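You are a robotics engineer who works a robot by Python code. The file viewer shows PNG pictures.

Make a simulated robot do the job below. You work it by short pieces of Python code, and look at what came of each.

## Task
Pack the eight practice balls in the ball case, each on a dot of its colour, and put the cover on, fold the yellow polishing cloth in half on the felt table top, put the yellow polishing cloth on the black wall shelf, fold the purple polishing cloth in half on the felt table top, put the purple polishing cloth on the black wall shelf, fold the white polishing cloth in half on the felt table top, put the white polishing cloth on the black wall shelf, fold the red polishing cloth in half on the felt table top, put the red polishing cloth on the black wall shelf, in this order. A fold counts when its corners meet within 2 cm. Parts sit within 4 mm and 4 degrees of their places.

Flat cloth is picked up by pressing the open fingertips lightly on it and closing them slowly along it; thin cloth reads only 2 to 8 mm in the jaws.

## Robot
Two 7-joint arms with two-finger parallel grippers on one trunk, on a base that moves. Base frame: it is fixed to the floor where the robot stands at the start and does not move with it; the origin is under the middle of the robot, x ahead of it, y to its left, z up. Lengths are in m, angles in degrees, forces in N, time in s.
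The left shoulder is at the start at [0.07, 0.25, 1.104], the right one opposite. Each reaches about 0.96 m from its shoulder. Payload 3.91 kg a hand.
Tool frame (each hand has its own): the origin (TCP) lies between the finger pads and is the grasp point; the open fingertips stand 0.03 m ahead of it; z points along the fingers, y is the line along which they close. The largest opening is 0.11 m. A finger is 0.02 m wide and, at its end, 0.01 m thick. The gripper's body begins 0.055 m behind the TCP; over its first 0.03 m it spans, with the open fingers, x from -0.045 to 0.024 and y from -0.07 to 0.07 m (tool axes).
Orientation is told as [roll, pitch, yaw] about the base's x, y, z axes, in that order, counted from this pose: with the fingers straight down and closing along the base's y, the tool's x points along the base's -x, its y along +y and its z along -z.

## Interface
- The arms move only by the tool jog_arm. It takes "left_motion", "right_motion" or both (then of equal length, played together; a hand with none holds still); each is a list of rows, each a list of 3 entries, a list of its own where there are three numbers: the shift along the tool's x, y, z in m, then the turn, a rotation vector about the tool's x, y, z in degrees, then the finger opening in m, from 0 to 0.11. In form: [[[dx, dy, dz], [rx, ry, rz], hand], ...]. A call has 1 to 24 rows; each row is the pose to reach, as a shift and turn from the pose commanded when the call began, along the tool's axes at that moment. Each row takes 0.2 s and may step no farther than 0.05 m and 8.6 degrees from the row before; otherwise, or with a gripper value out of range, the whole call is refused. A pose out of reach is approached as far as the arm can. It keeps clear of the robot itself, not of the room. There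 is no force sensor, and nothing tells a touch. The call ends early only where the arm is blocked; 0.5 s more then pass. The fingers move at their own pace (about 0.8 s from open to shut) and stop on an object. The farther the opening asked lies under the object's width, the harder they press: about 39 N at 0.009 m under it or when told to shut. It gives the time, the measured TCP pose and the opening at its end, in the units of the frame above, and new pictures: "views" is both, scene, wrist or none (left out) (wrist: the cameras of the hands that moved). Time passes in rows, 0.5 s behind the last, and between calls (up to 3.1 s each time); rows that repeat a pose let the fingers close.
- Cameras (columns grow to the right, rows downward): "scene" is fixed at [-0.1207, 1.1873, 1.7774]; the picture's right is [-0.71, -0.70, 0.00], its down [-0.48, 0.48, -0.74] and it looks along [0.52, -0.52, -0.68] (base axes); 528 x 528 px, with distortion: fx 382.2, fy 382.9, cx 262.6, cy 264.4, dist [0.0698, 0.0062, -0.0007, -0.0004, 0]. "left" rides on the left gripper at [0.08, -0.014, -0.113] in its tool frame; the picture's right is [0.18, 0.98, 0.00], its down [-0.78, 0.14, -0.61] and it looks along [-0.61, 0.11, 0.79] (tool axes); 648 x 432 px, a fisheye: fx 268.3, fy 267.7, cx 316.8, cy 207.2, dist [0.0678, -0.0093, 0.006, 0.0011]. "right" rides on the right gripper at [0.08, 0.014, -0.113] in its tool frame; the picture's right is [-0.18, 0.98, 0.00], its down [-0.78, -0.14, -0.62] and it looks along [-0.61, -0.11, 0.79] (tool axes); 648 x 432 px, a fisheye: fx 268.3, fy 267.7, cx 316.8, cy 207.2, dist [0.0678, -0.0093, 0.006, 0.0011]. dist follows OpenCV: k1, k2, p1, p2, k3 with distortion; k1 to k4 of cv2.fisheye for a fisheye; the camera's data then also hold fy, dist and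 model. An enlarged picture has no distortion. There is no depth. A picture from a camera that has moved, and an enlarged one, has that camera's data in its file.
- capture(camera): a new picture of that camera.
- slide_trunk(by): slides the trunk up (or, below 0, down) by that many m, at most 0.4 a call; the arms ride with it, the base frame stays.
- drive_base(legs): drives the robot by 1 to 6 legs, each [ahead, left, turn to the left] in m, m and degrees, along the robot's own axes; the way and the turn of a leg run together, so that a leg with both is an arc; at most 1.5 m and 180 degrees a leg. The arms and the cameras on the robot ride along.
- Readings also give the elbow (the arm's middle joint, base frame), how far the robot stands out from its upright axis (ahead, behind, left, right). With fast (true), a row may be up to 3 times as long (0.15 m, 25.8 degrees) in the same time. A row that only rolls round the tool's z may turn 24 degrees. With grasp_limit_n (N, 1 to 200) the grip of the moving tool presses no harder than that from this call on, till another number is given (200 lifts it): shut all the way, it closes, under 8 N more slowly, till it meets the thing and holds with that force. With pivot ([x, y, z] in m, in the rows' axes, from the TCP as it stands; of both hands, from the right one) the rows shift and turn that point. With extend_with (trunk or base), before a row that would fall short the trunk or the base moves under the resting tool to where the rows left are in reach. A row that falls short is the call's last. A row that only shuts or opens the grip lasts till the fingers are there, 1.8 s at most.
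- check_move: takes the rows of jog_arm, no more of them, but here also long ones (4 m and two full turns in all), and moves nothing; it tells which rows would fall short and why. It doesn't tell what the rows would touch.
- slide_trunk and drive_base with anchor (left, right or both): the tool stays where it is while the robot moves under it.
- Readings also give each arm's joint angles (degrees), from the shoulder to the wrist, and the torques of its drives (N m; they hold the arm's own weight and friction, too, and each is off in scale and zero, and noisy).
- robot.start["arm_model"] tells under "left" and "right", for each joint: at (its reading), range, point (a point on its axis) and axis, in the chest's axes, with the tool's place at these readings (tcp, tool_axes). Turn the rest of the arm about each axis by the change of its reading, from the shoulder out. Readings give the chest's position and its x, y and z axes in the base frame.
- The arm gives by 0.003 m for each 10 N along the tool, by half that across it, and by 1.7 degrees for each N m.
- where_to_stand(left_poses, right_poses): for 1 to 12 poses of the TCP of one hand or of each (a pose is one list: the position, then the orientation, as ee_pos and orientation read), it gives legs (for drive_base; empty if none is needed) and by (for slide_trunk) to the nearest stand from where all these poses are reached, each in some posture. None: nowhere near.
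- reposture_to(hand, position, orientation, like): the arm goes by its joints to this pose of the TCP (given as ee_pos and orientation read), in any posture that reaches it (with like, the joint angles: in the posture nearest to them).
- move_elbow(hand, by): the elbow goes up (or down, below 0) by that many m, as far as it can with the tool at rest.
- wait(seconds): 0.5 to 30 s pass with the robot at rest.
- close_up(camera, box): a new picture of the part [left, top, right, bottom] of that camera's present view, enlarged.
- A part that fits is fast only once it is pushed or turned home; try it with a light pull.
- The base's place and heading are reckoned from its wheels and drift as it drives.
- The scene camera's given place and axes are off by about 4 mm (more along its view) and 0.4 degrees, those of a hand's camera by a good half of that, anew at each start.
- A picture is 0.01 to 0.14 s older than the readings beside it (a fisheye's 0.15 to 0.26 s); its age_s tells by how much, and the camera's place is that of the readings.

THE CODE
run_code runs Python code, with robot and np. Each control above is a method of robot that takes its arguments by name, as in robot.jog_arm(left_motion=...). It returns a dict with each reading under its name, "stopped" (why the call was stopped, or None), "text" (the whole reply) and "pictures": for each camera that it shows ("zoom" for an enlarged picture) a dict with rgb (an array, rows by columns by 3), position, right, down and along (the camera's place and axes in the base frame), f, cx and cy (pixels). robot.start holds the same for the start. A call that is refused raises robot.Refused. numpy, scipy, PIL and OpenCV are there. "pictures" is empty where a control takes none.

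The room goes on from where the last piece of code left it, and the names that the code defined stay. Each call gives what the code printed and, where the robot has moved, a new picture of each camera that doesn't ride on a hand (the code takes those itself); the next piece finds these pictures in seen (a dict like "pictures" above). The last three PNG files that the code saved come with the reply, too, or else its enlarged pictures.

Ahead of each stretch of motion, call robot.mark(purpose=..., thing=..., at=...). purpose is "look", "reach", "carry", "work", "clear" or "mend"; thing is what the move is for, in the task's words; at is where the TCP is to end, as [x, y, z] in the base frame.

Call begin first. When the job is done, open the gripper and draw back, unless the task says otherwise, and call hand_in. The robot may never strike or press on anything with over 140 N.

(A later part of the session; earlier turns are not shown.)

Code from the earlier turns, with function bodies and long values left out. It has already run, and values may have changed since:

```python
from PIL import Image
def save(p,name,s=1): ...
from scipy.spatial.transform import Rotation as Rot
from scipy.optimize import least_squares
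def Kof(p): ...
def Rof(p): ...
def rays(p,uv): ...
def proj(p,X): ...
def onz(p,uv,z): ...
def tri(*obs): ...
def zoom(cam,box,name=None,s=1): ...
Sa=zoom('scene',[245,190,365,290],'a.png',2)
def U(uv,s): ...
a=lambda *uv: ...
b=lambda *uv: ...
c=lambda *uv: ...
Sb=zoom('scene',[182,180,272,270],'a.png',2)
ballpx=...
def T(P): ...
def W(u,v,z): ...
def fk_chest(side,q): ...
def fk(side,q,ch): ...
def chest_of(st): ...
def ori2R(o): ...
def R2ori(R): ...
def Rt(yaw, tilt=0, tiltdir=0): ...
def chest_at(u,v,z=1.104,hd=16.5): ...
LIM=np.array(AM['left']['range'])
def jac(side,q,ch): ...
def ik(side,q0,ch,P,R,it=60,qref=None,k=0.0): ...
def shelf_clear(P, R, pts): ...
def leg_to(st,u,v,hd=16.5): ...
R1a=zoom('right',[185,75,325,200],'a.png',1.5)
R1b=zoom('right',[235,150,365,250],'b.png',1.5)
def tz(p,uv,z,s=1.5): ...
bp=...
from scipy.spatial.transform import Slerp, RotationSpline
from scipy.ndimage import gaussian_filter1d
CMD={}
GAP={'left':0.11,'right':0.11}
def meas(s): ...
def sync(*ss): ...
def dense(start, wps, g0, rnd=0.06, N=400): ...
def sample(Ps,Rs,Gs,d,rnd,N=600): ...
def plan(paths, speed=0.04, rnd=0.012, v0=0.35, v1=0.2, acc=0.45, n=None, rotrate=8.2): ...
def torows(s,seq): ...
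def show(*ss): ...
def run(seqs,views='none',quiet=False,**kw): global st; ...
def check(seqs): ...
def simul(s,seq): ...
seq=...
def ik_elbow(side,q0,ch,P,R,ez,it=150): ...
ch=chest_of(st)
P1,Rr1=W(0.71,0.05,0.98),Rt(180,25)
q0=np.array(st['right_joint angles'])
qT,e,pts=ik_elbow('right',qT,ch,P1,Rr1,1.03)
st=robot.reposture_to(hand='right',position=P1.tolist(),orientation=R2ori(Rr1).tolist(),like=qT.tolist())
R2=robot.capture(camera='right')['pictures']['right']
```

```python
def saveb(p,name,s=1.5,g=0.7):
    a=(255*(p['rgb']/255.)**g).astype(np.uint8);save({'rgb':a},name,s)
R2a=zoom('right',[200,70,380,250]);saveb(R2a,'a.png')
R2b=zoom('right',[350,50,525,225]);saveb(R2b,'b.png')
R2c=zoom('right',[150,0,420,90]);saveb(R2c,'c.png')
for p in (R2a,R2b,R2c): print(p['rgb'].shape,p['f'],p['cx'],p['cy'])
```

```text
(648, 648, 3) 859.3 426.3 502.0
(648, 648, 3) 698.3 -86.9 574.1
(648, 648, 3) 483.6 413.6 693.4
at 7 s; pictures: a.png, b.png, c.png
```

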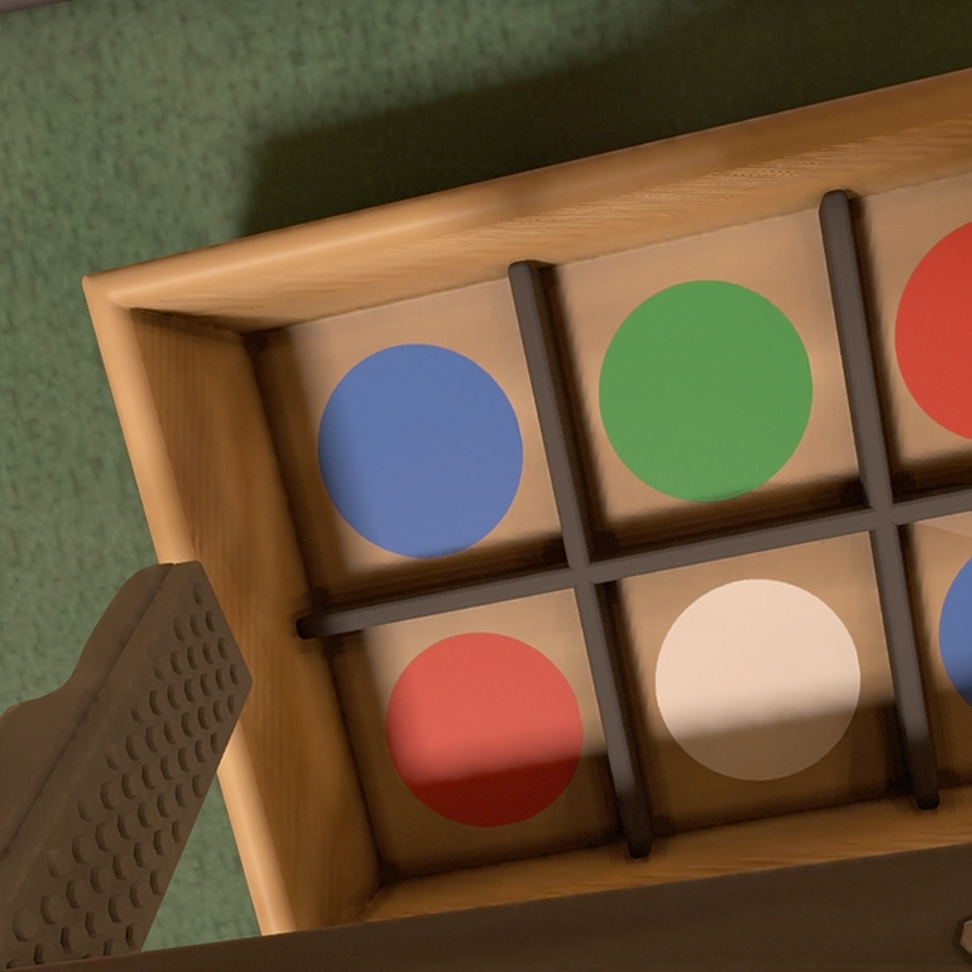

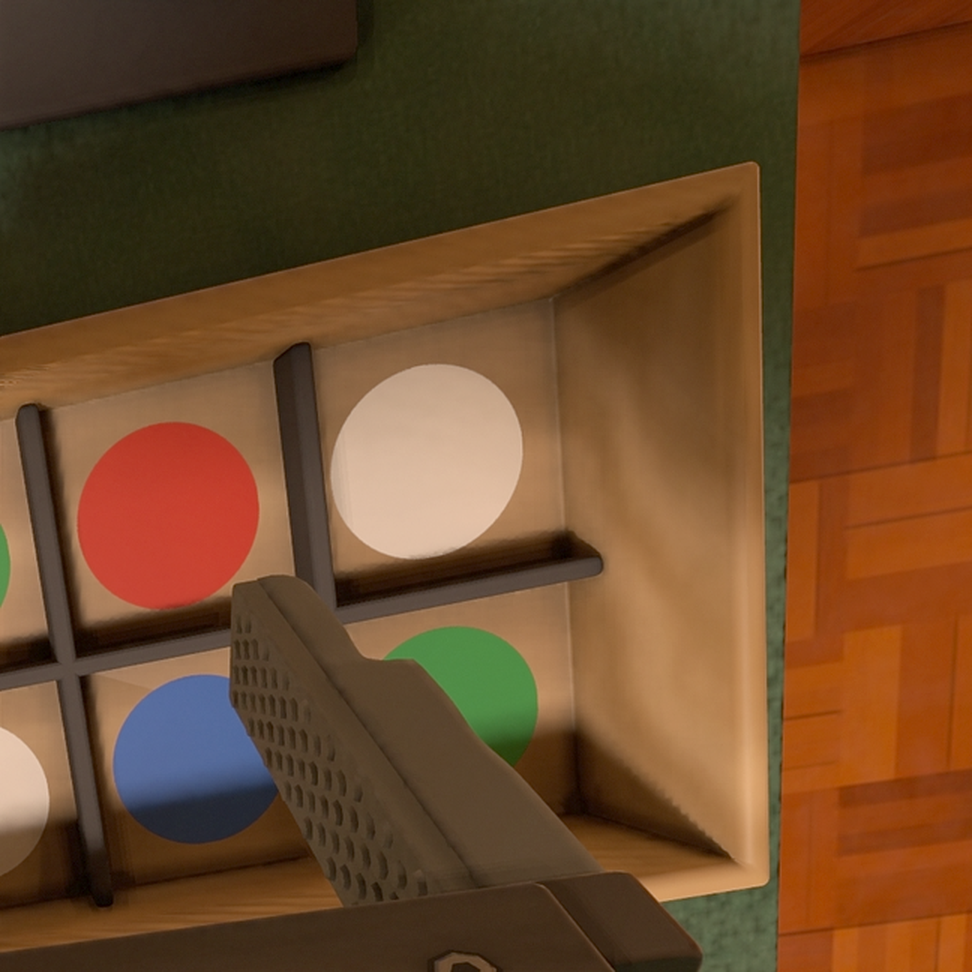

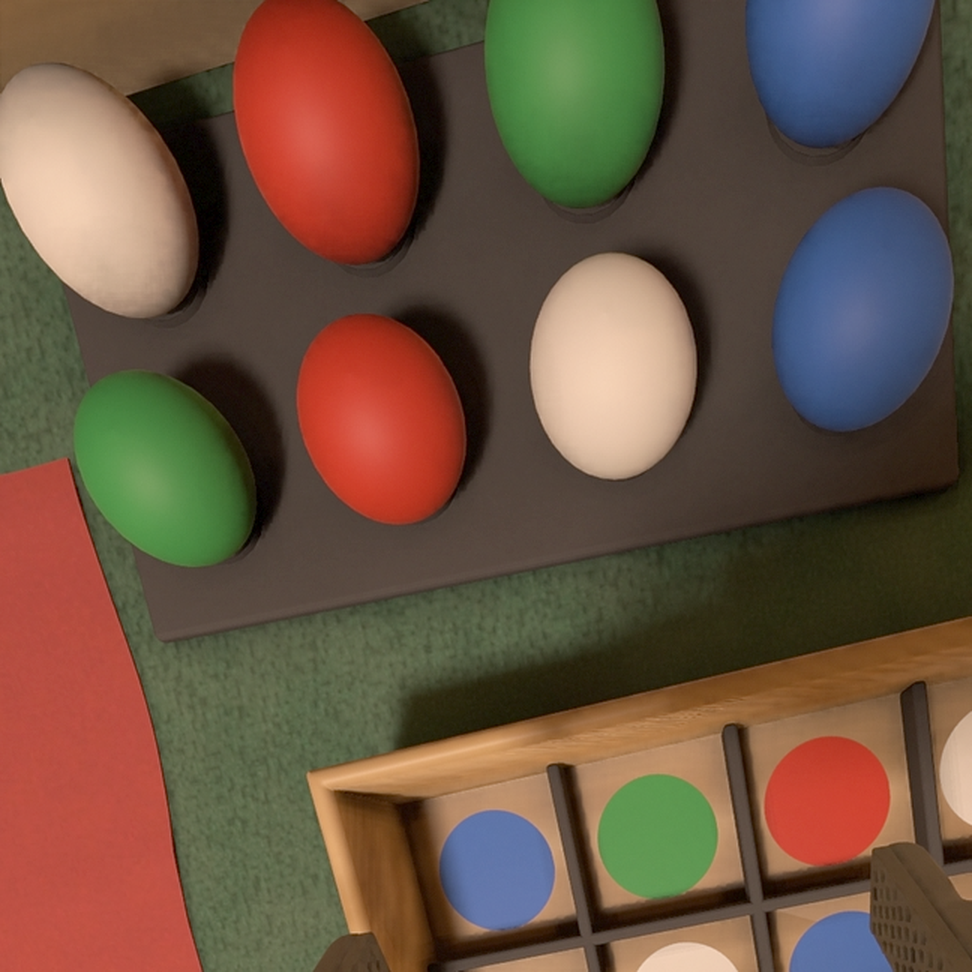

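```python
from scipy.ndimage import map_coordinates, gaussian_filter
def edge_refine(p,pts,nrm,w=6,chroma=True,sig=0.8):
    im=gaussian_filter(p['rgb'].astype(float),(sig,sig,0));im=np.log(im+12)
    t=np.arange(-w,w+.01,0.25);Q=pts[:,None,:]+nrm[:,None,:]*t[None,:,None]
    V=np.stack([map_coordinates(im[...,k],[Q[...,1],Q[...,0]],order=1,mode='nearest') for k in range(3)],-1)
    V=np.exp(V) if not chroma else np.exp(V)
    g=np.linalg.norm(np.gradient(V,axis=1),axis=2)
    i=g.argmax(1);ok=(i>1)&(i<len(t)-2)&(pts[:,0]>w)&(pts[:,1]>w)&(pts[:,0]<im.shape[1]-w)&(pts[:,1]<im.shape[0]-w)
    tt=[]
    for j in range(len(pts)):
        lo,hi=max(i[j]-5,0),min(i[j]+6,len(t));ww=np.maximum(g[j,lo:hi]-0.5*g[j,i[j]],0);tt.append((t[lo:hi]*ww).sum()/(ww.sum()+1e-9))
    return (pts+nrm*np.array(tt)[:,None])[ok],g.max(1)[ok]
def outline(p,C,r,kind,n=72):
    a=np.linspace(0,2*np.pi,n,endpoint=False)
    if kind=='dot': X=C+r*np.c_[np.cos(a),np.sin(a),0*a]
    else:
        d=C-p['position'];D=np.linalg.norm(d);d=d/D;e1=np.cross(d,[0.3,0.1,1]);e1/=np.linalg.norm(e1);e2=np.cross(d,e1)
        X=C-d*r*r/D+r*np.sqrt(1-r*r/D/D)*(np.outer(np.cos(a),e1)+np.outer(np.sin(a),e2))
    uv=proj(p,X);tg=np.roll(uv,-1,0)-np.roll(uv,1,0);nr=np.c_[tg[:,1],-tg[:,0]];nr/=np.linalg.norm(nr,axis=1,keepdims=True)
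    return uv,nr
def fit_sphere_dir(p,C,r,w=8):
    # returns direction to centre (as a pixel) and angular radius
    for it in range(3):
        uv,nr=outline(p,C,r,'ball');e,g=edge_refine(p,uv,nr,w if it==0 else 4);d=rays(p,e)
        d0=C-p['position'];D=np.linalg.norm(d0);d0=d0/D
        f=lambda x:(np.arccos(np.clip(d@(x[:3]/np.linalg.norm(x[:3])),-1,1))-x[3])*p['f']
        s=least_squares(lambda x:np.r_[f(x),np.linalg.norm(x[:3])-1],np.r_[d0,np.arcsin(r/D)],loss='cauchy',f_scale=0.5)
        dd=s.x[:3]/np.linalg.norm(s.x[:3]);C=p['position']+dd*r/np.sin(s.x[3])
    return proj(p,C)[0],s.x[3],np.median(abs(f(s.x))),C
def fit_dot(p,C,r,w=8):
    for it in range(3):
        uv,nr=outline(p,C,r,'dot');e,g=edge_refine(p,uv,nr,w if it==0 else 3);X=onz(p,e,C[2])
        f=lambda x:(np.linalg.norm(X[:,:2]-x[:2],axis=1)-x[2])*1000
        s=least_squares(f,np.r_[C[:2],r],loss='cauchy',f_scale=0.2);C=np.r_[s.x[:2],C[2]];r=s.x[2]
    return proj(p,C)[0],r,np.median(abs(f(s.x))),C
OBS=[]  # name,pic,uv,angular radius or None
def adddot(nm,p,px):
    uv,r,e,C=fit_dot(p,onz(p,U(px,1.5),0.772)[0],0.027);OBS.append((nm,p,uv,None));print(nm,T(C)[0],round(r,4),round(e,2))
def addball(nm,p,px):
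    uv,an,e,C=fit_sphere_dir(p,onz(p,U(px,1.5),0.802)[0],0.0305,w=12);OBS.append((nm,p,uv,an));print(nm,T(C)[0],round(e,2))
for nm,px in zip(['nG','nB','nW','nR','fW','fR','fG','fB'],[(286,503),(437,471),(593,437),(753,403),(353,647),(497,617),(644,587),(795,556)]): adddot(nm,R1a,px)
for nm,px in zip(['fB','fG','nR','nW'],[(421,452),(706,392),(485,731),(758,682)]): adddot(nm,R2a,px)
for nm,px in zip(['fR','fW','nB'],[(168,518),(426,463),(197,761)]): adddot(nm,R2b,px)
for k,v in bp.items(): addball(k,R1b,v)
for k,v in {'B1':(858,318),'W1':(612,374),'R1':(384,426),'G1':(169,474),'W2':(102,202),'R2':(329,140),'G2':(575,75),'B2':(840,10)}.items(): addball(k,R2c,v)
```

```text
nG [ 0.6803 -0.1106  0.772 ] 0.0278 0.06
nB [ 0.6775 -0.0331  0.772 ] 0.0278 0.04
nW [0.6747 0.0443 0.772 ] 0.0278 0.04
nR [0.672  0.1215 0.772 ] 0.0277 0.06
fW [ 0.7576 -0.108   0.772 ] 0.0278 0.06
fR [ 0.7549 -0.0306  0.772 ] 0.0278 0.06
fG [0.7521 0.0468 0.772 ] 0.0277 0.03
fB [0.7493 0.1241 0.772 ] 0.0277 0.06
fB [0.7477 0.1175 0.772 ] 0.0275 0.03
fG [0.7502 0.0409 0.772 ] 0.0275 0.02
nR [0.671  0.1151 0.772 ] 0.0276 0.05
nW [0.6735 0.0384 0.772 ] 0.0276 0.02
fR [ 0.7527 -0.0358  0.772 ] 0.0276 0.03
fW [ 0.7552 -0.1126  0.772 ] 0.0276 0.04
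nB [ 0.676  -0.0384  0.772 ] 0.0276 0.05
B1 [ 0.9206 -0.055   0.796 ] 0.12
W1 [0.918  0.037  0.8012] 0.04
R1 [0.9214 0.1258 0.7978] 0.12
G1 [0.9227 0.2157 0.7975] 0.16
B2 [ 1.0085 -0.0554  0.7989] 0.21
G2 [1.0092 0.0347 0.7993] 0.2
R2 [1.0105 0.1246 0.7992] 0.12
W2 [1.0121 0.2144 0.798 ] 0.18
B1 [ 0.9139 -0.0582  0.7988] 0.07
W1 [0.9151 0.0314 0.7994] 0.08
R1 [0.9165 0.1203 0.7995] 0.09
G1 [0.9181 0.2093 0.7991] 0.1
W2 [1.0073 0.2078 0.7984] 0.1
R2 [1.0052 0.1186 0.7994] 0.06
G2 [1.004  0.0297 0.7992] 0.05
B2 [ 1.0038 -0.0599  0.7975] 0.13
at 7 s; pictures: none, as the robot has not moved
```

```python
def corr(p,m):
    q=dict(p);Rc=Rof(p);q['position']=np.array(p['position'])+Rc.T@m[:3];Rn=Rot.from_rotvec(m[3:]).as_matrix()@Rc
    q['right'],q['down'],q['along']=Rn;return q
Pm,Rm=meas('right');g=st['right_finger_gap']
print('cam in tool',Rm.T@(R2a['position']-Pm),Rof(R2a)@Rm)
FT=[(R2a,(0.01,-g/2,0.03),(198,562)),(R2a,(-0.01,-g/2,0.03),(253,685)),(R2b,(0.01,g/2,0.03),(233,585)),(R2b,(-0.01,g/2,0.03),(230,701))]
FT=[(p,Pm+Rm@np.array(x),U(uv,1.5)) for p,x,uv in FT]
for p,X,uv in FT: print((proj(p,X)[0]+.5)*1.5-.5,(uv+.5)*1.5-.5)
names=sorted(set(o[0] for o in OBS))
def bundle(OBS,FT,useft=True):
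    names=sorted(set(o[0] for o in OBS));views=sorted(set(tuple(np.round(o[1]['position'],4)) for o in OBS))
    X0=[]
    for n in names:
        o=[o for o in OBS if o[0]==n][0];X0.append(onz(o[1],o[2],0.772 if n[0] in'nf' else 0.8)[0])
    nv=len(views)
    def f(x):
        m=x[:6];rb=x[6];vs=x[7:7+6*nv].reshape(-1,6);X=x[7+6*nv:].reshape(-1,3);r=[m[:3]/0.0025,m[3:]/np.radians(0.25),(vs[:,:3]/0.0004).ravel(),(vs[:,3:]/np.radians(0.05)).ravel()]
        for n,p,uv,an in OBS:
            q=corr(p,m+vs[views.index(tuple(np.round(p['position'],4)))]);Xi=X[names.index(n)];d=Xi-q['position'];D=np.linalg.norm(d)
            r.append((rays(q,uv)[0]-d/D)/0.0004)
            if an: r.append([(np.arcsin(rb/D)-an)/0.0004])
        zd=np.array([X[i,2] for i,n in enumerate(names) if n[0] in'nf']);r.append((zd-zd.mean())/0.0002)
        zd=np.array([X[i,2] for i,n in enumerate(names) if n[0] in'BWRG']);r.append((zd-zd.mean())/0.0003)
        if useft:
            for p,Xf,uv in FT:
                q=corr(p,m);d=Xf-q['position'];r.append((rays(q,uv)[0]-d/np.linalg.norm(d))/0.004)
        return np.concatenate(r)
    s=least_squares(f,np.r_[np.zeros(6),0.0305,np.zeros(6*nv),np.ravel(X0)],x_scale=0.001)
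    cov=np.linalg.inv(s.jac.T@s.jac);sd=np.sqrt(np.diag(cov))
    print('cost',s.cost,'mount',s.x[:3]*1000,np.degrees(s.x[3:6]),'sd',sd[:3]*1000,np.degrees(sd[3:6]),'rb',s.x[6],'sd pt',sd[-3:]*1000)
    return s.x[:6],dict(zip(names,s.x[7+6*nv:].reshape(-1,3))),s.x[6]
m_,X_,rb=bundle(OBS,FT,False)
print({k:T(v)[0].round(4).tolist() for k,v in X_.items()})
MR,PT,rb=bundle(OBS,FT)
for k,v in PT.items(): print(k,T(v)[0])
for p,X,uv in FT: print((proj(corr(p,MR),X)[0]+.5)*1.5-.5,(uv+.5)*1.5-.5)
```

```text
cam in tool [ 0.0809  0.0142 -0.1139] [[-0.1785  0.9839 -0.0018]
 [-0.7743 -0.1416 -0.6167]
 [-0.6071 -0.1087  0.7872]]
[201.3155 563.7498] [198. 562.]
[257.7123 690.2543] [253. 685.]
[232.753  587.7454] [233. 585.]
[228.6921 706.9101] [230. 701.]
cost 5.7923340847567095 mount [-2.8135  0.9878  0.5973] [-0.2075  0.0174 -0.1261] sd [0.9417 1.4399 2.2975] [0.0826 0.1189 0.215 ] rb 0.030658374137778846 sd pt [0.8908 0.6259 2.6542]
{'B1': [0.9153, -0.0563, 0.7975], 'B2': [1.0049, -0.058, 0.7975], 'G1': [0.92, 0.2128, 0.7974], 'G2': [1.0065, 0.0319, 0.7975], 'R1': [0.9185, 0.1233, 0.7975], 'R2': [1.008, 0.1215, 0.7975], 'W1': [0.9169, 0.0337, 0.7975], 'W2': [1.0095, 0.2111, 0.7974], 'fB': [0.7486, 0.1212, 0.7676], 'fG': [0.751, 0.0436, 0.7676], 'fR': [0.7534, -0.034, 0.7676], 'fW': [0.7558, -0.1118, 0.7676], 'nB': [0.6757, -0.0365, 0.7676], 'nG': [0.6784, -0.1142, 0.7676], 'nR': [0.671, 0.1188, 0.7676], 'nW': [0.6733, 0.0412, 0.7676]}
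cost 13.868218895002595 mount [0.2208 0.9179 0.7572] [-0.1953  0.255  -0.2392] sd [0.4701 0.4359 0.9523] [0.0621 0.0874 0.1714] rb 0.0306792714239802 sd pt [0.5381 0.5088 1.1535]
B1 [ 0.9146 -0.0583  0.797 ]
B2 [ 1.0042 -0.0602  0.7969]
G1 [0.9206 0.2111 0.7969]
G2 [1.0062 0.0296 0.797 ]
R1 [0.9186 0.1214 0.797 ]
R2 [1.0083 0.1193 0.797 ]
W1 [0.9166 0.0317 0.797 ]
W2 [1.0101 0.209  0.7969]
fB [0.7486 0.12   0.7664]
fG [0.7508 0.0422 0.7664]
fR [ 0.7529 -0.0356  0.7665]
fW [ 0.7551 -0.1134  0.7665]
nB [ 0.6752 -0.0378  0.7665]
nG [ 0.6775 -0.1157  0.7664]
nR [0.6708 0.1178 0.7664]
nW [0.673  0.0401 0.7664]
[203.3526 562.236 ] [198. 562.]
[260.467  689.3185] [253. 685.]
[236.7648 581.8778] [233. 585.]
[233.2991 702.203 ] [230. 701.]
at 7 s; pictures: none, as the robot has not moved
```

```python
import inspect
def bundle2(OBS,FT,sv=0.001,sr=0.12,sf=0.002):
    names=sorted(set(o[0] for o in OBS));views=sorted(set(tuple(np.round(o[1]['position'],4)) for o in OBS))
    X0=[PT[n] for n in names];nv=len(views)
    def f(x):
        m=x[:6];rb=0.03075;vs=x[6:6+6*nv].reshape(-1,6);X=x[6+6*nv:].reshape(-1,3);r=[m[:3]/0.0025,m[3:]/np.radians(0.25),(vs[:,:3]/sv).ravel(),(vs[:,3:]/np.radians(sr)).ravel()]
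        for n,p,uv,an in OBS:
            q=corr(p,m+vs[views.index(tuple(np.round(p['position'],4)))]);Xi=X[names.index(n)];d=Xi-q['position'];D=np.linalg.norm(d)
            r.append((rays(q,uv)[0]-d/D)/0.0004)
            if an: r.append([(np.arcsin(rb/D)-an)/0.0004])
        for pre in('nf','BWRG'):
            zd=np.array([X[i,2] for i,n in enumerate(names) if n[0] in pre]);r.append((zd-zd.mean())/0.0002)
        for p,Xf,uv in FT:
            q=corr(p,m);d=Xf-q['position'];r.append((rays(q,uv)[0]-d/np.linalg.norm(d))/sf)
        return np.concatenate(r)
    s=least_squares(f,np.r_[np.zeros(6),np.zeros(6*nv),np.ravel(X0)],x_scale=0.001)
    print('cost',s.cost,'mount',s.x[:3]*1000,np.degrees(s.x[3:6]));print(s.x[6:6+6*nv].reshape(-1,6)*[1000,1000,1000,57.3,57.3,57.3])
    return s.x[:6],dict(zip(names,s.x[6+6*nv:].reshape(-1,3)))
MR,PT2=bundle2(OBS,FT)
for k,v in PT2.items(): print(k,T(v)[0])
C=lambda p:corr(p,MR)
print('rim far+v',T(tri((C(R2a),U((82,276),1.5)),(C(R1a),U((908,690),1.5)))[0]))
print('rim near-v',T(tri((C(R2b),U((769,885),1.5)),(C(R1a),U((91,487),1.5)))[0]))
for zz in(0.836,0.839,0.842):
    A=T(np.r_[onz(C(R2a),U((82,276),1.5),zz),onz(C(R2b),U([(759,161),(769,885)],1.5),zz)]);print(zz,A[:,:2].tolist(),np.linalg.norm(A[0]-A[1]),np.linalg.norm(A[1]-A[2]))
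print('floor corners',tz(C(R2a),[(247,333),(380,885)],0.7672),tz(C(R2b),[(553,297),(580,808)],0.7672))
print('div tops',tz(C(R2a),[(580,575),(882,516),(298,627),(521,261),(640,857)],0.788),tz(C(R2b),[(603,567)],0.788))
```

```text
cost 10.629512014011 mount [0.2712 0.9367 0.8563] [-0.1844  0.0671 -0.1128]
[[-1.3439  0.0654 -0.6417 -0.0445  0.1463 -0.068 ]
 [-1.2934 -0.4998  0.5471 -0.035   0.0009  0.0231]]
B1 [ 0.9158 -0.058   0.7958]
B2 [ 1.0056 -0.0597  0.7957]
G1 [0.9208 0.2118 0.7957]
G2 [1.0073 0.0303 0.7958]
R1 [0.9192 0.122  0.7958]
R2 [1.0089 0.1202 0.7958]
W1 [0.9175 0.0322 0.7958]
W2 [1.0104 0.21   0.7957]
fB [0.7488 0.1201 0.7653]
fG [0.7512 0.0422 0.7653]
fR [ 0.7536 -0.0357  0.7653]
fW [ 0.756  -0.1137  0.7653]
nB [ 0.6757 -0.0381  0.7653]
nG [ 0.6782 -0.1162  0.7653]
nR [0.671  0.1178 0.7653]
nW [0.6733 0.0399 0.7653]
rim far+v [[0.7965 0.1707 0.8292]]
rim near-v [[ 0.6344 -0.1578  0.8432]]
0.836 [[0.7932520656640656, 0.16624037953409962], [0.803066314294442, -0.15985192873383333], [0.6316270368281898, -0.16509629651822977]] 0.3262399622788224 0.17151947193134845
0.839 [[0.792630935009456, 0.16483463952807517], [0.8023401691802103, -0.15776841461257757], [0.6327353269070309, -0.16295666659334196]] 0.3227491282235468 0.16968417864116256
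0.842 [[0.7920098043548465, 0.16342889952205084], [0.8016140240659786, -0.15568490049132186], [0.633843616985872, -0.16081703666845418]] 0.3192582941682714 0.16784888535097667
floor corners [[0.7858 0.1578 0.7672]
 [0.63   0.1551 0.7672]] [[ 0.7947 -0.1521  0.7672]
 [ 0.6407 -0.1568  0.7672]]
div tops [[0.7105 0.0788 0.788 ]
 [0.7129 0.0017 0.788 ]
 [0.709  0.1544 0.788 ]
 [0.7873 0.0796 0.788 ]
 [0.634  0.0761 0.788 ]] [[ 0.7167 -0.1529  0.788 ]]
at 7 s; pictures: none, as the robot has not moved
```

```python
PT=PT2
ZT=0.759;ZF=0.766;ZRIM=0.837;RB=0.03075
CASE=dict(c=np.array([0.7135,0.002]),yaw=1.75)
def boxpts(x,y,zz,h=0.005):
    g=[np.linspace(a,b,max(2,int(np.ceil((b-a)/h))+1)) for a,b in(x,y,zz)]
    P=np.array(np.meshgrid(*g,indexing='ij')).reshape(3,-1).T
    on=np.zeros(len(P),bool)
    for i,(a,b) in enumerate((x,y,zz)): on|=np.isclose(P[:,i],a)|np.isclose(P[:,i],b)
    return P[on]
_F=np.r_[boxpts((-.01,.01),(0,.01),(0.0,.03),.004),boxpts((-.01,.01),(0,.0145),(-.055,0.002),.005)]
_B=np.r_[boxpts((-.045,.024),(-.07,.07),(-.085,-.055),.012),boxpts((-.06,.03),(-.07,.07),(-.125,-.085),.015),boxpts((.06,.105),(-.035,.035),(-.14,-.095),.012)]
def handpts(g): return np.r_[_F+[0,g/2,0],(_F+[0,g/2,0])*[1,-1,1]],_B
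def sdbox(P,c,h):
    q=abs(P-c)-h;return np.linalg.norm(np.maximum(q,0),axis=1)+np.minimum(q.max(1),0)
def case_local(Pw):
    Q=T(Pw);a=np.radians(CASE['yaw']);d=Q[:,:2]-CASE['c'];return np.c_[d[:,0]*np.cos(a)+d[:,1]*np.sin(a),-d[:,0]*np.sin(a)+d[:,1]*np.cos(a),Q[:,2]]
def d_case(Pw):
    Q=case_local(Pw);zc=(ZT+ZRIM)/2;hz=(ZRIM-ZT)/2
    bs=[((s*.0815,0,zc),(.004,.163,hz)) for s in(1,-1)]+[((0,s*.159,zc),(.0855,.004,hz)) for s in(1,-1)]
    bs+=[((0,0,.777),(.0025,.155,.011))]+[((0,k*.0775,.777),(.0775,.0025,.011)) for k in(-1,0,1)]
    return np.min([sdbox(Q,np.array(c),np.array(h)) for c,h in bs],0)
BALLS={k:PT[k].copy() for k in PT if k[0] in 'BWRG'}
def clearance(s,seq,skip=None,held=None,sub=3):
    res=dict(case=9,balls=9,table=9,ballcase=9,ballball=9,shelf=9);prev=CMD[s]+(GAP[s],)
    for row in seq:
        sl=Slerp([0,1],Rot.from_matrix([prev[1],row[1]]))
        for t in np.linspace(0,1,sub+1)[1:]:
            P=prev[0]+(row[0]-prev[0])*t;R=sl(t).as_matrix();g=prev[2]+(row[2]-prev[2])*t
            if held is not None: g=max(g,2*RB)
            X=np.concatenate(handpts(g))@R.T+P
            res['case']=min(res['case'],d_case(X).min());res['table']=min(res['table'],X[:,2].min()-ZF)
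            for k,c in BALLS.items():
                if k!=skip:
                    res['balls']=min(res['balls'],np.linalg.norm(X-c,axis=1).min()-RB)
                    if held is not None: res['ballball']=min(res['ballball'],np.linalg.norm(P+R@held-c)-2*RB)
            if held is not None: res['ballcase']=min(res['ballcase'],d_case(P+R@held).min()-RB)
        prev=row
    sim=simul(s,seq);res['shelf']=min(o[3] for o in sim)
    print({k:round(float(v)*1000,1) for k,v in res.items()},'ik',max(o[1] for o in sim),'rows',len(seq))
    return res
EG=0.022 # ball centre ahead of the TCP
Rg=Rt(179,35);c=BALLS['W1']
seq=plan({'right':[(c-Rg[:,2]*(EG+0.10)+[0,0,0.005],Rg,0.08),(c-Rg[:,2]*(EG+0.05),Rg,0.078)]})
clearance('right',seq['right']);check(seq)
run(seq,views='wrist');save(st['pictures']['right'],'r.png',1.5)
```

```text
{'case': 36.9, 'balls': 26.6, 'table': 57.9, 'ballcase': 9000.0, 'ballball': 9000.0, 'shelf': 4.0} ik 0.0 rows 7
7 rows: every row is in reach
right t 8.5 uvz [0.878  0.0348 0.8559] err mm [1.8 2.5 1.2] deg 0.15 gap 0.0782 q [65.1, 37.3, -69.1, 97.7, -138.0, 77.3, 58.0] elbow [ 0.54  -0.258  0.974] chest z 1.1053
at 9 s; pictures: scene, r.png
```

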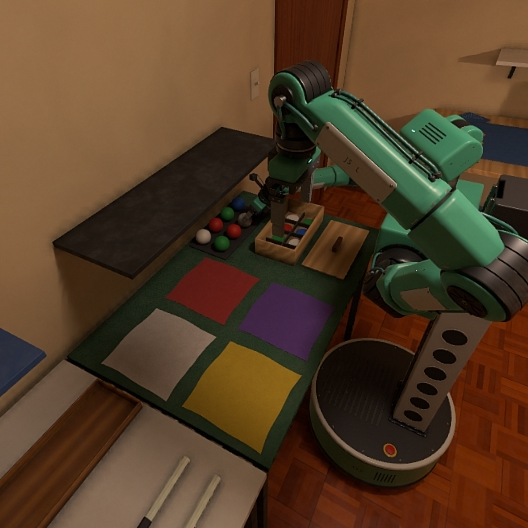

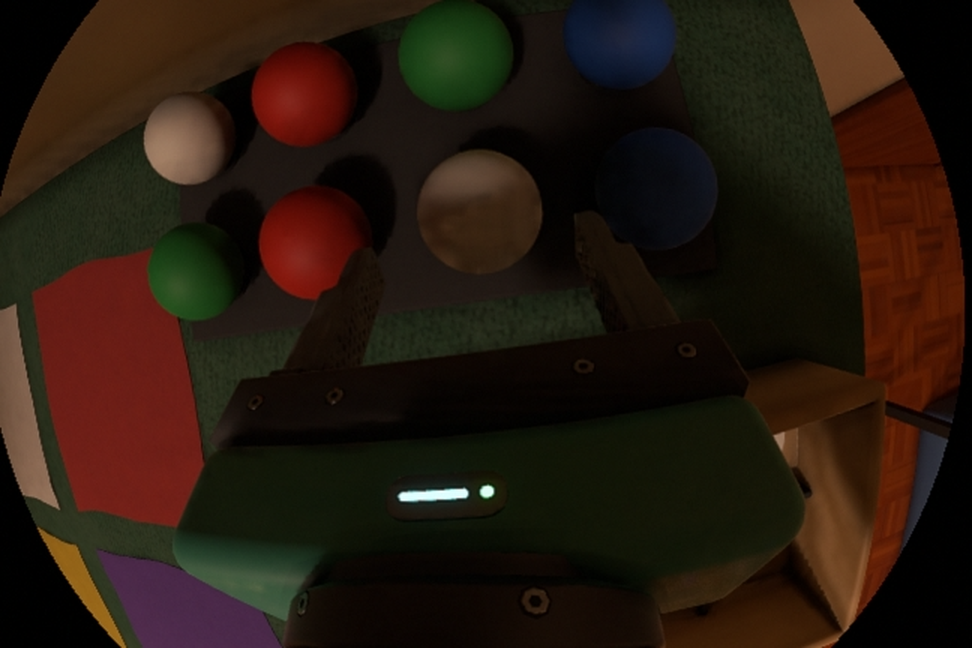

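```python
def fresh(cam='right'):
    global st
    r=robot.capture(camera=cam)
    if 'right_ee_pos' in r: st=r
    return r['pictures'][cam]
p=fresh();print(st['text'][:400]);show('right')
R3=zoom('right',[160,0,490,220]);saveb(R3,'a.png',1.3,0.6)
for k in ('W1','R1','G2','R2','B1','G1'):
    uv,an,e,Cc=fit_sphere_dir(C(R3),BALLS[k],RB,w=8);print(k,T(Cc)[0],(T(Cc-BALLS[k])[0]*1000).round(1),round(e,2))
Sx=zoom('scene',[215,140,335,260]);saveb(Sx,'b.png',2)
```

```text
time_s: 8.5
left_ee_pos: [0.2432, 0.7386, 1.3889]
left_orientation: [0.0, 0.2, 16.6]
left_finger_gap: 0.1102
left_joint angles: [25.7, 143.9, 9.3, 96.7, 149.9, -115.2, 12.7]
left_joint torques: [1.94, 11.15, 4.77, -5.49, -0.2, -0.07, -0.13]
left_elbow: [-0.0892, 0.7044, 1.4074]
right_ee_pos: [0.832, 0.2827, 0.8559]
right_orientation: [-0.8, 34.9, -164.7]
right_finger_gap: 0.0782
right_joint angles
right t 8.5 uvz [0.878  0.0348 0.8559] err mm [1.8 2.5 1.2] deg 0.15 gap 0.0782 q [65.1, 37.3, -69.1, 97.7, -138.0, 77.3, 58.0] elbow [ 0.54  -0.258  0.974] chest z 1.1053
W1 [0.9169 0.0338 0.7972] [-0.6  1.5  1.4] 0.09
R1 [0.9185 0.1231 0.7978] [-0.7  1.1  2.1] 0.13
G2 [1.0069 0.0321 0.7969] [-0.4  1.8  1.1] 0.13
R2 [1.0083 0.1217 0.7977] [-0.6  1.5  1.9] 0.12
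B1 [ 0.9151 -0.0556  0.7973] [-0.7  2.5  1.5] 0.09
G1 [0.9204 0.2128 0.7977] [-0.4  1.   2. ] 0.1
at 9 s; pictures: a.png, b.png
```

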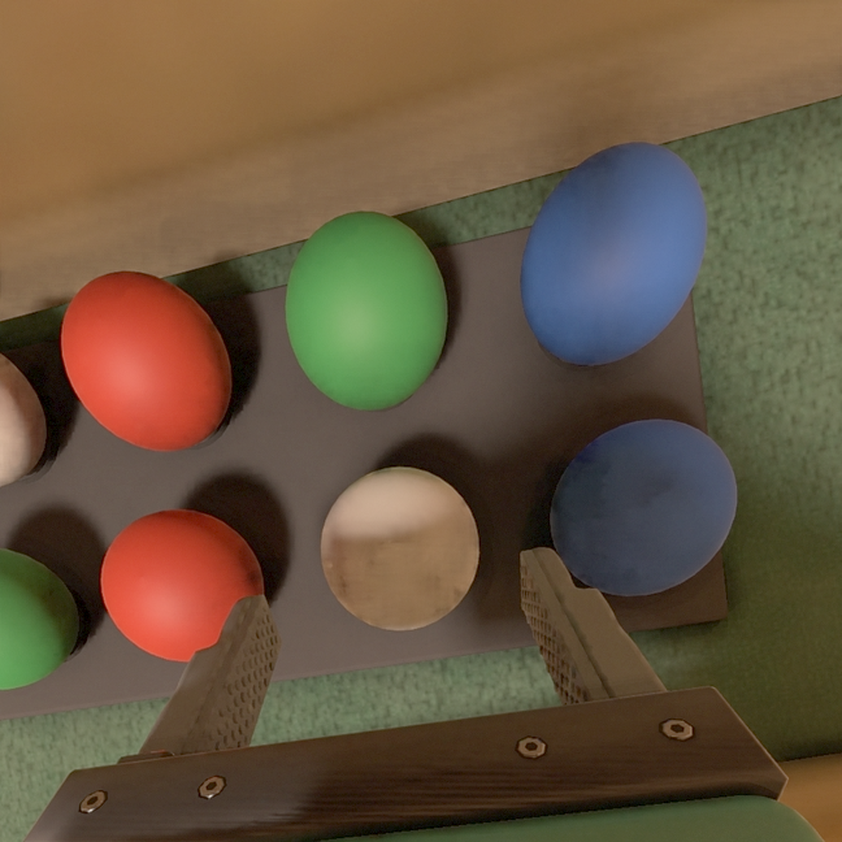

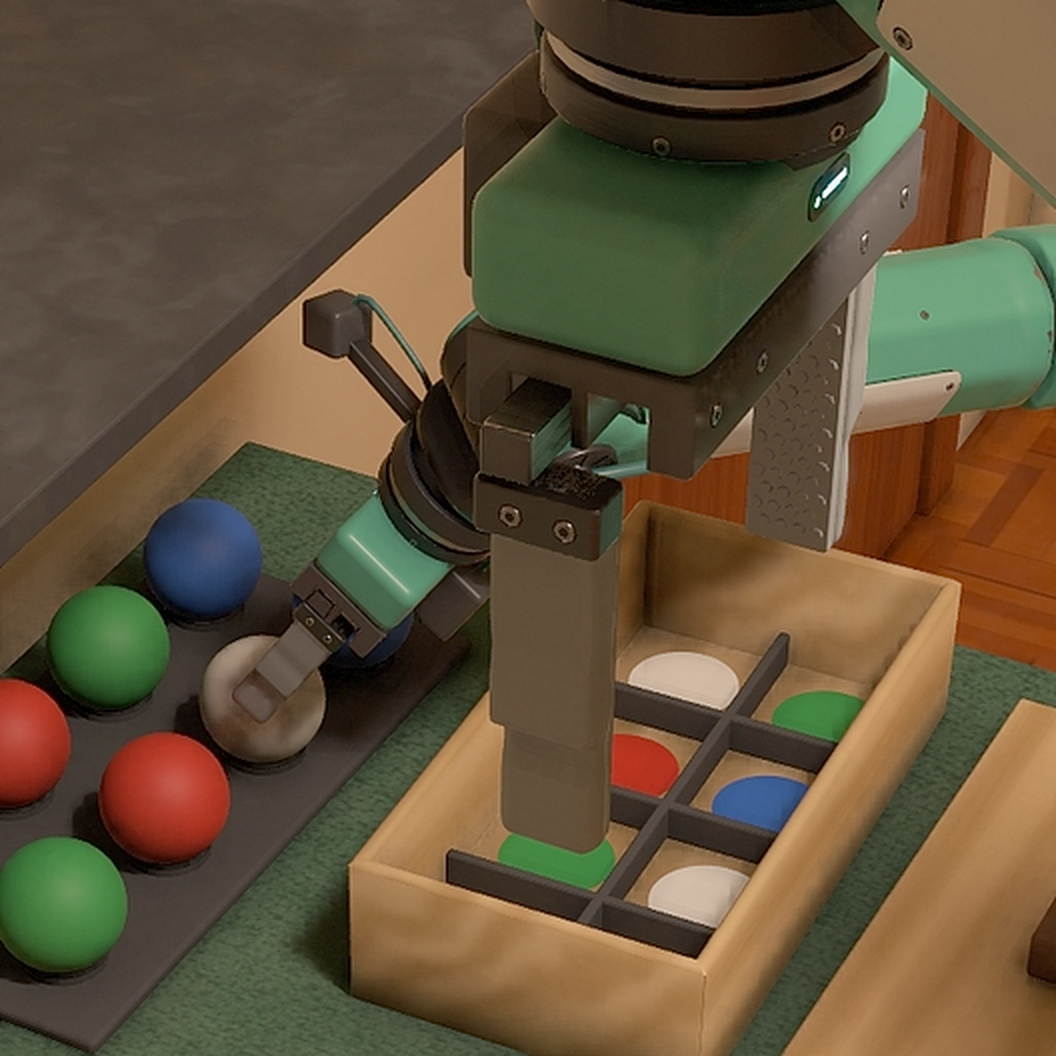

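```python
for k in BALLS: BALLS[k]=BALLS[k]+W(-0.0004,0.0013,0.0012)
SO=[]
for k,v in ballpx.items():
    uv,an,e,Cc=fit_sphere_dir(Sb,onz(Sb,U(v,2),0.802)[0],RB,w=5);SO.append((Sb,uv,BALLS[k]))
for k,v in {'fW':(420,333),'fR':(360,417),'fG':(293,507)}.items():
    uv,r_,e,Cc=fit_dot(Sa,onz(Sa,U(v,2),0.772)[0],0.0275,w=4);SO.append((Sa,uv,PT[k]+[0,0,0.001]))
Pm,Rm=meas('left');g=0.1102
SO+= [(Sx,U((828,552),2),Pm+Rm@[0.01,-g/2,0.03]),(Sx,U((746,530),2),Pm+Rm@[-0.01,-g/2,0.03])]
def fit_scene(SO):
    f=lambda m:np.concatenate([(proj(corr(p,m),X)[0]-uv)/p['f']/0.0006 for p,uv,X in SO]+[m[:3]/0.012,m[3:]/np.radians(0.5)])
    s=least_squares(f,np.zeros(6),x_scale=0.001);print(s.x[:3]*1000,np.degrees(s.x[3:]),s.fun.round(1));return s.x
MS=fit_scene(SO)
from PIL import ImageDraw
def overlay(p,X,name,s=2,col=(255,255,0),g=0.7,r=1):
    a=(255*(p['rgb']/255.)**g).astype(np.uint8);im=Image.fromarray(a).resize((int(a.shape[1]*s),int(a.shape[0]*s)),Image.LANCZOS);d=ImageDraw.Draw(im)
    for u,v in (proj(p,X)+.5)*s-.5: d.ellipse([u-r,v-r,u+r,v+r],fill=col)
    im.save(name)
def boxedges(x,y,zz,n=25):
    out=[];B=[x,y,zz]
    for i in range(3):
        j,k=[a for a in range(3) if a!=i]
        for a in B[j]:
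            for b in B[k]:
                Q=np.zeros((n,3));Q[:,i]=np.linspace(*B[i],n);Q[:,j]=a;Q[:,k]=b;out.append(Q)
    return np.concatenate(out)
def handwire(g): return np.r_[boxedges((-.01,.01),(g/2,g/2+.01),(0,.03),8),boxedges((-.01,.01),(-g/2,-g/2-.01),(0,.03),8),boxedges((-.045,.024),(-.07,.07),(-.085,-.055)),boxedges((-.06,.03),(-.07,.07),(-.125,-.085)),boxedges((.06,.105),(-.035,.035),(-.14,-.095),10)]
Pr,Rr=meas('right')
overlay(corr(Sx,MS),np.r_[handwire(0.078)@Rr.T+Pr,handwire(0.11)@Rm.T+Pm],'a.png')
```

```text
[-0.0434  4.5099 -6.8513] [ 0.198   0.0598 -0.2014] [ 0.2 -0.4  0.1 -0.1  0.1 -0.2 -0.2  0.3  0.1 -0.1 -0.2  0.2  0.2  0.  -0.2  0.2  0.1  0.  -0.1  0.  -0.1  0.1  0.3  0.2 -0.2 -0.3 -0.   0.4 -0.6
  0.4  0.1 -0.4]
at 9 s; pictures: a.png
```

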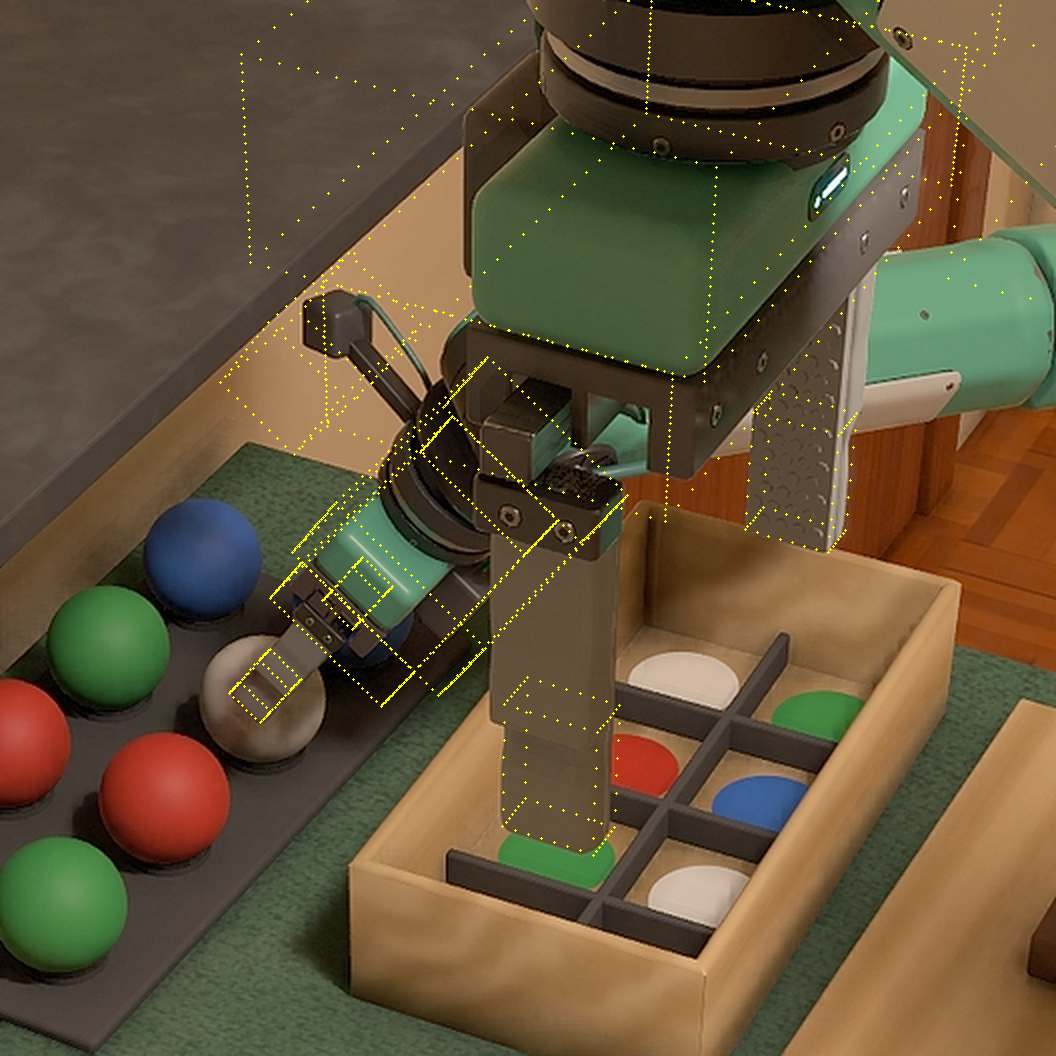

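```python
EG=0.023
def safe(res,**lim):
    d=dict(case=0.0015,balls=0.002,table=0.003,ballcase=-0.0005,ballball=0.003,shelf=0.008);d.update(lim)
    bad={k:v for k,v in res.items() if v<d[k]}
    assert not bad,bad
def hold(seq,s,gaps):
    P,R,_=seq[s][-1] if seq[s] else CMD[s]+(0,)
    seq[s]=seq[s]+[(P,R,g) for g in gaps];return seq
sync('right')
c=BALLS['W1'];Rg=Rt(179,35)
seq=plan({'right':[(c-Rg[:,2]*EG,Rg,0.078)]},speed=0.025)
safe(clearance('right',seq['right'],skip='W1'))
seq=hold(seq,'right',[0.078,0.055])
robot.mark(purpose='reach',thing='white practice ball',at=(c-Rg[:,2]*EG).tolist())
run(seq)
def ball_in_hand(nom=(0,0,EG),name=None):
    p=zoom('right',[225,70,415,260]);P,R=meas('right')
    uv,an,e,Cc=fit_sphere_dir(C(p),P+R@np.array(nom),RB,w=10)
    if name: saveb(p,name,1,0.6)
    h=R.T@(Cc-P);print('ball in tool mm',(h*1000).round(1),round(e,2),'uvz',T(Cc)[0]);return h
h=ball_in_hand(name='a.png')
```

```text
{'case': 14.2, 'balls': 9.9, 'table': 19.0, 'ballcase': 9000.0, 'ballball': 9000.0, 'shelf': 39.0} ik 0.0 rows 4
right t 10.3 uvz [0.903  0.0322 0.8146] err mm [-0.9 -1.4 -1.2] deg 0.37 gap 0.0609 q [62.9, 34.9, -70.1, 90.7, -140.1, 72.1, 56.3] elbow [ 0.546 -0.244  0.956] chest z 1.1053
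ball in tool mm [ 2.8 -0.1 21.1] 1.47 uvz [0.9173 0.0322 0.7989]
at 10 s; pictures: scene, a.png
```

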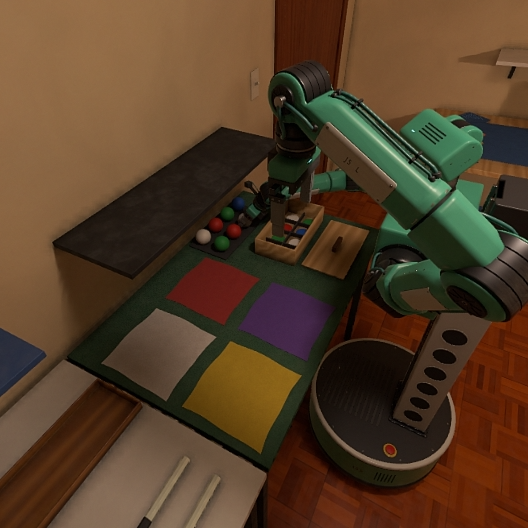

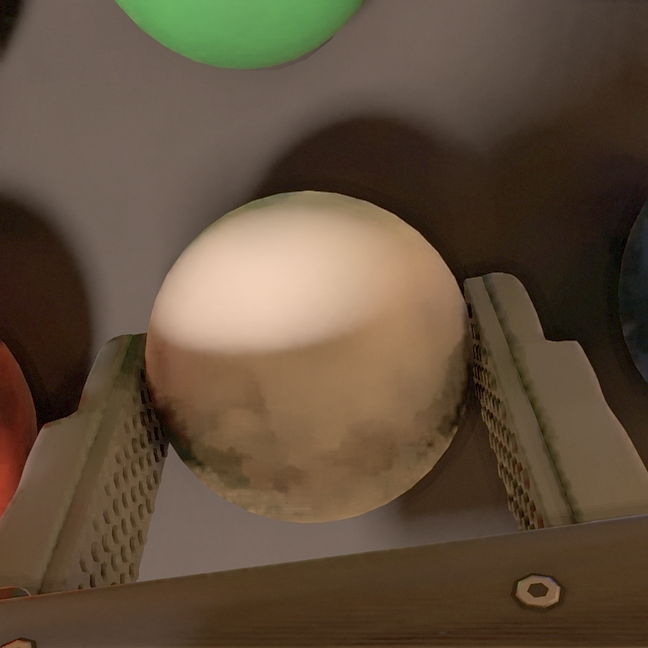

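```python
def nudge(s,k=0.4):
    P,R=meas(s);Pc,Rc=CMD[s]
    CMD[s]=(Pc+k*(P-Pc),Rot.from_rotvec(k*Rot.from_matrix(R@Rc.T).as_rotvec()).as_matrix()@Rc)
def fit_ball(p,C0,rng=0.004):
    # maximise the radial colour step along the predicted outline
    from scipy.optimize import minimize
    im=np.log(gaussian_filter(p['rgb'].astype(float),(1,1,0))+15)
    def score(X,d):
        uv,nr=outline(p,X,RB,'ball',120)
        s=lambda Q:np.stack([map_coordinates(im[...,k],[Q[:,1],Q[:,0]],order=1,mode='nearest') for k in range(3)],-1)
        g=np.linalg.norm(s(uv+nr*d)-s(uv-nr*d),axis=1);return -np.mean(np.sqrt(np.minimum(g,0.8)))
    Rc=Rof(p);best=None
    for dx in np.linspace(-rng,rng,5):
        for dy in np.linspace(-rng,rng,5):
            for dz in np.linspace(-rng,rng,3):
                X=C0+Rc.T@[dx,dy,dz];v=score(X,3)
                if best is None or v<best[0]:best=(v,X)
    X=best[1]
    for d in(3,1.2):
        r=minimize(lambda x:score(X+x*0.001,d),np.zeros(3),method='Nelder-Mead',options=dict(initial_simplex=np.r_[np.zeros((1,3)),np.eye(3)*0.7],xatol=0.02,fatol=1e-5));X=X+r.x*0.001
    return X,-r.fun
def ball_in_hand(nom=(0,0,EG),name=None):
    p=C(zoom('right',[225,70,415,260]));P,R=meas('right')
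    Cc,e=fit_ball(p,P+R@np.array(nom))
    if name:
        uv,_=outline(p,Cc,RB,'ball',36);overlay(p,p['position']+rays(p,uv)*0.2,name,1,g=0.6)
    h=R.T@(Cc-P);print('ball in tool mm',(h*1000).round(1),round(e,2),'uvz',T(Cc)[0]);return h
nudge('right',0.5)
h=ball_in_hand(name='a.png')
CELL={k:PT[k]+W(-0.0003,0.0008,0) for k in PT if k[0] in'nf'}
ZB=0.7975
def carry_path(c0,h,cell,Rp,hover=0.085,g=0.055,off=(0,0),Rg=None):
    Rg=CMD['right'][1];u0,v0,z0=T(c0)[0];u1,v1,_=T(CELL[cell])[0];u1+=off[0];v1+=off[1]
    ZH=0.888
    B=[(u0-0.008,v0,z0+0.025)]
    um=0.845;f=(u0-um)/(u0-u1)
    B+=[(um,v0+(v1-v0)*min(f,0.5)*0.7,ZH-0.004),(u1+0.004,v1,ZH+0.004),(u1,v1,ZB+hover)]
    sl=Slerp([0,1],Rot.from_matrix([Rg,Rp]));Rs=[Rg,sl(0.12).as_matrix(),Rp,Rp]
    return [(W(*b)-R@h,R,g) for b,R in zip(B,Rs)]
Rp=Rt(210,0)
seq=plan({'right':carry_path(BALLS['W1'],h,'nW',Rp,hover=0.06)},rnd=0.008)
res=clearance('right',seq['right'],skip='W1',held=h);check(seq)
```

```text
ball in tool mm [ 2.6 -1.2 25. ] 0.7 uvz [0.9194 0.0333 0.7956]
{'case': 17.6, 'balls': 18.0, 'table': 24.8, 'ballcase': 12.6, 'ballball': 28.2, 'shelf': 22.0} ik 0.0 rows 11
11 rows: every row is in reach
at 10 s; pictures: scene, a.png
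```

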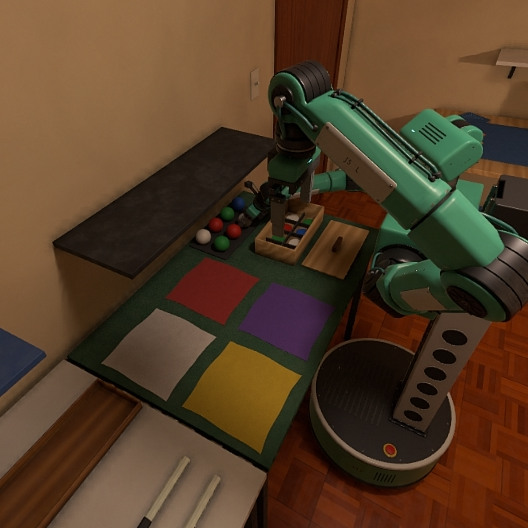

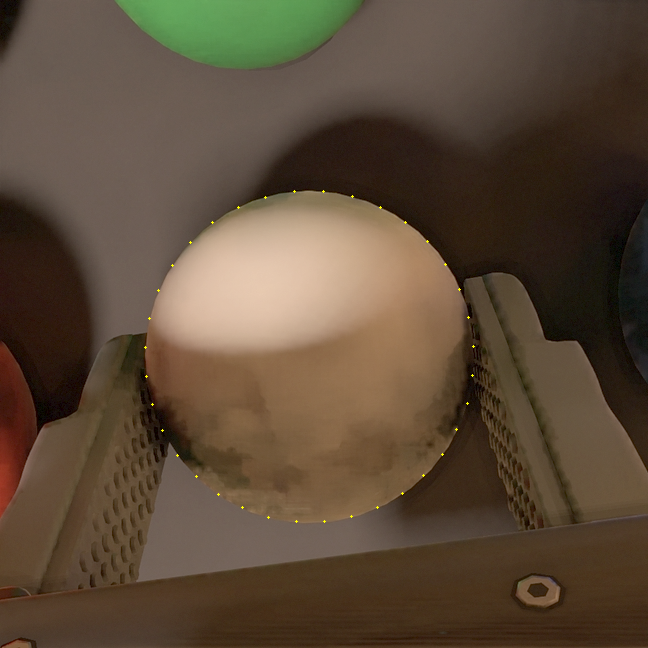

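```python
safe(res)
robot.mark(purpose='carry',thing='white practice ball',at=(np.r_[CELL['nW'][:2],ZB]-Rp@h).tolist())
run(seq,views='wrist');saveb(st['pictures']['right'],'r.png',1.5)
h=ball_in_hand(h,name='a.png')
R4=zoom('right',[150,10,500,240]);saveb(R4,'b.png',1.4)
for k in CELL:
    uv=proj(C(R4),CELL[k])[0]
    if 30<uv.min() and uv.max()<620:
        uv,r_,e,Cc=fit_dot(C(R4),CELL[k]+[0,0,0.001],0.0277,w=6);print(k,(T(Cc-CELL[k])[0]*1000).round(1),round(r_,4),round(e,2))
```

```text
right t 12.9 uvz [0.6723 0.0366 0.8823] err mm [ 0.9 -1.8 -0.2] deg 0.22 gap 0.0609 q [72.3, 45.0, -73.5, 117.5, -99.7, 99.0, 40.0] elbow [ 0.524 -0.299  1.019] chest z 1.1048
ball in tool mm [ 2.3  0.5 23.2] 0.8 uvz [0.6746 0.0372 0.8591]
fB [ 0.3 -2.8  1. ] 0.0274 0.02
fG [ 0.2 -1.3  1. ] 0.0275 0.03
fR [ 0.1 -0.1  1. ] 0.0275 0.08
fW [-0.  1.  1.] 0.0276 0.05
nB [1.5 0.2 1. ] 0.0275 0.04
nG [1.1 1.4 1. ] 0.0275 0.06
nR [ 1.9 -2.8  1. ] 0.0274 0.05
nW [ 1.5 -1.2  1. ] 0.0275 0.07
at 13 s; pictures: scene, r.png, a.png, b.png
```

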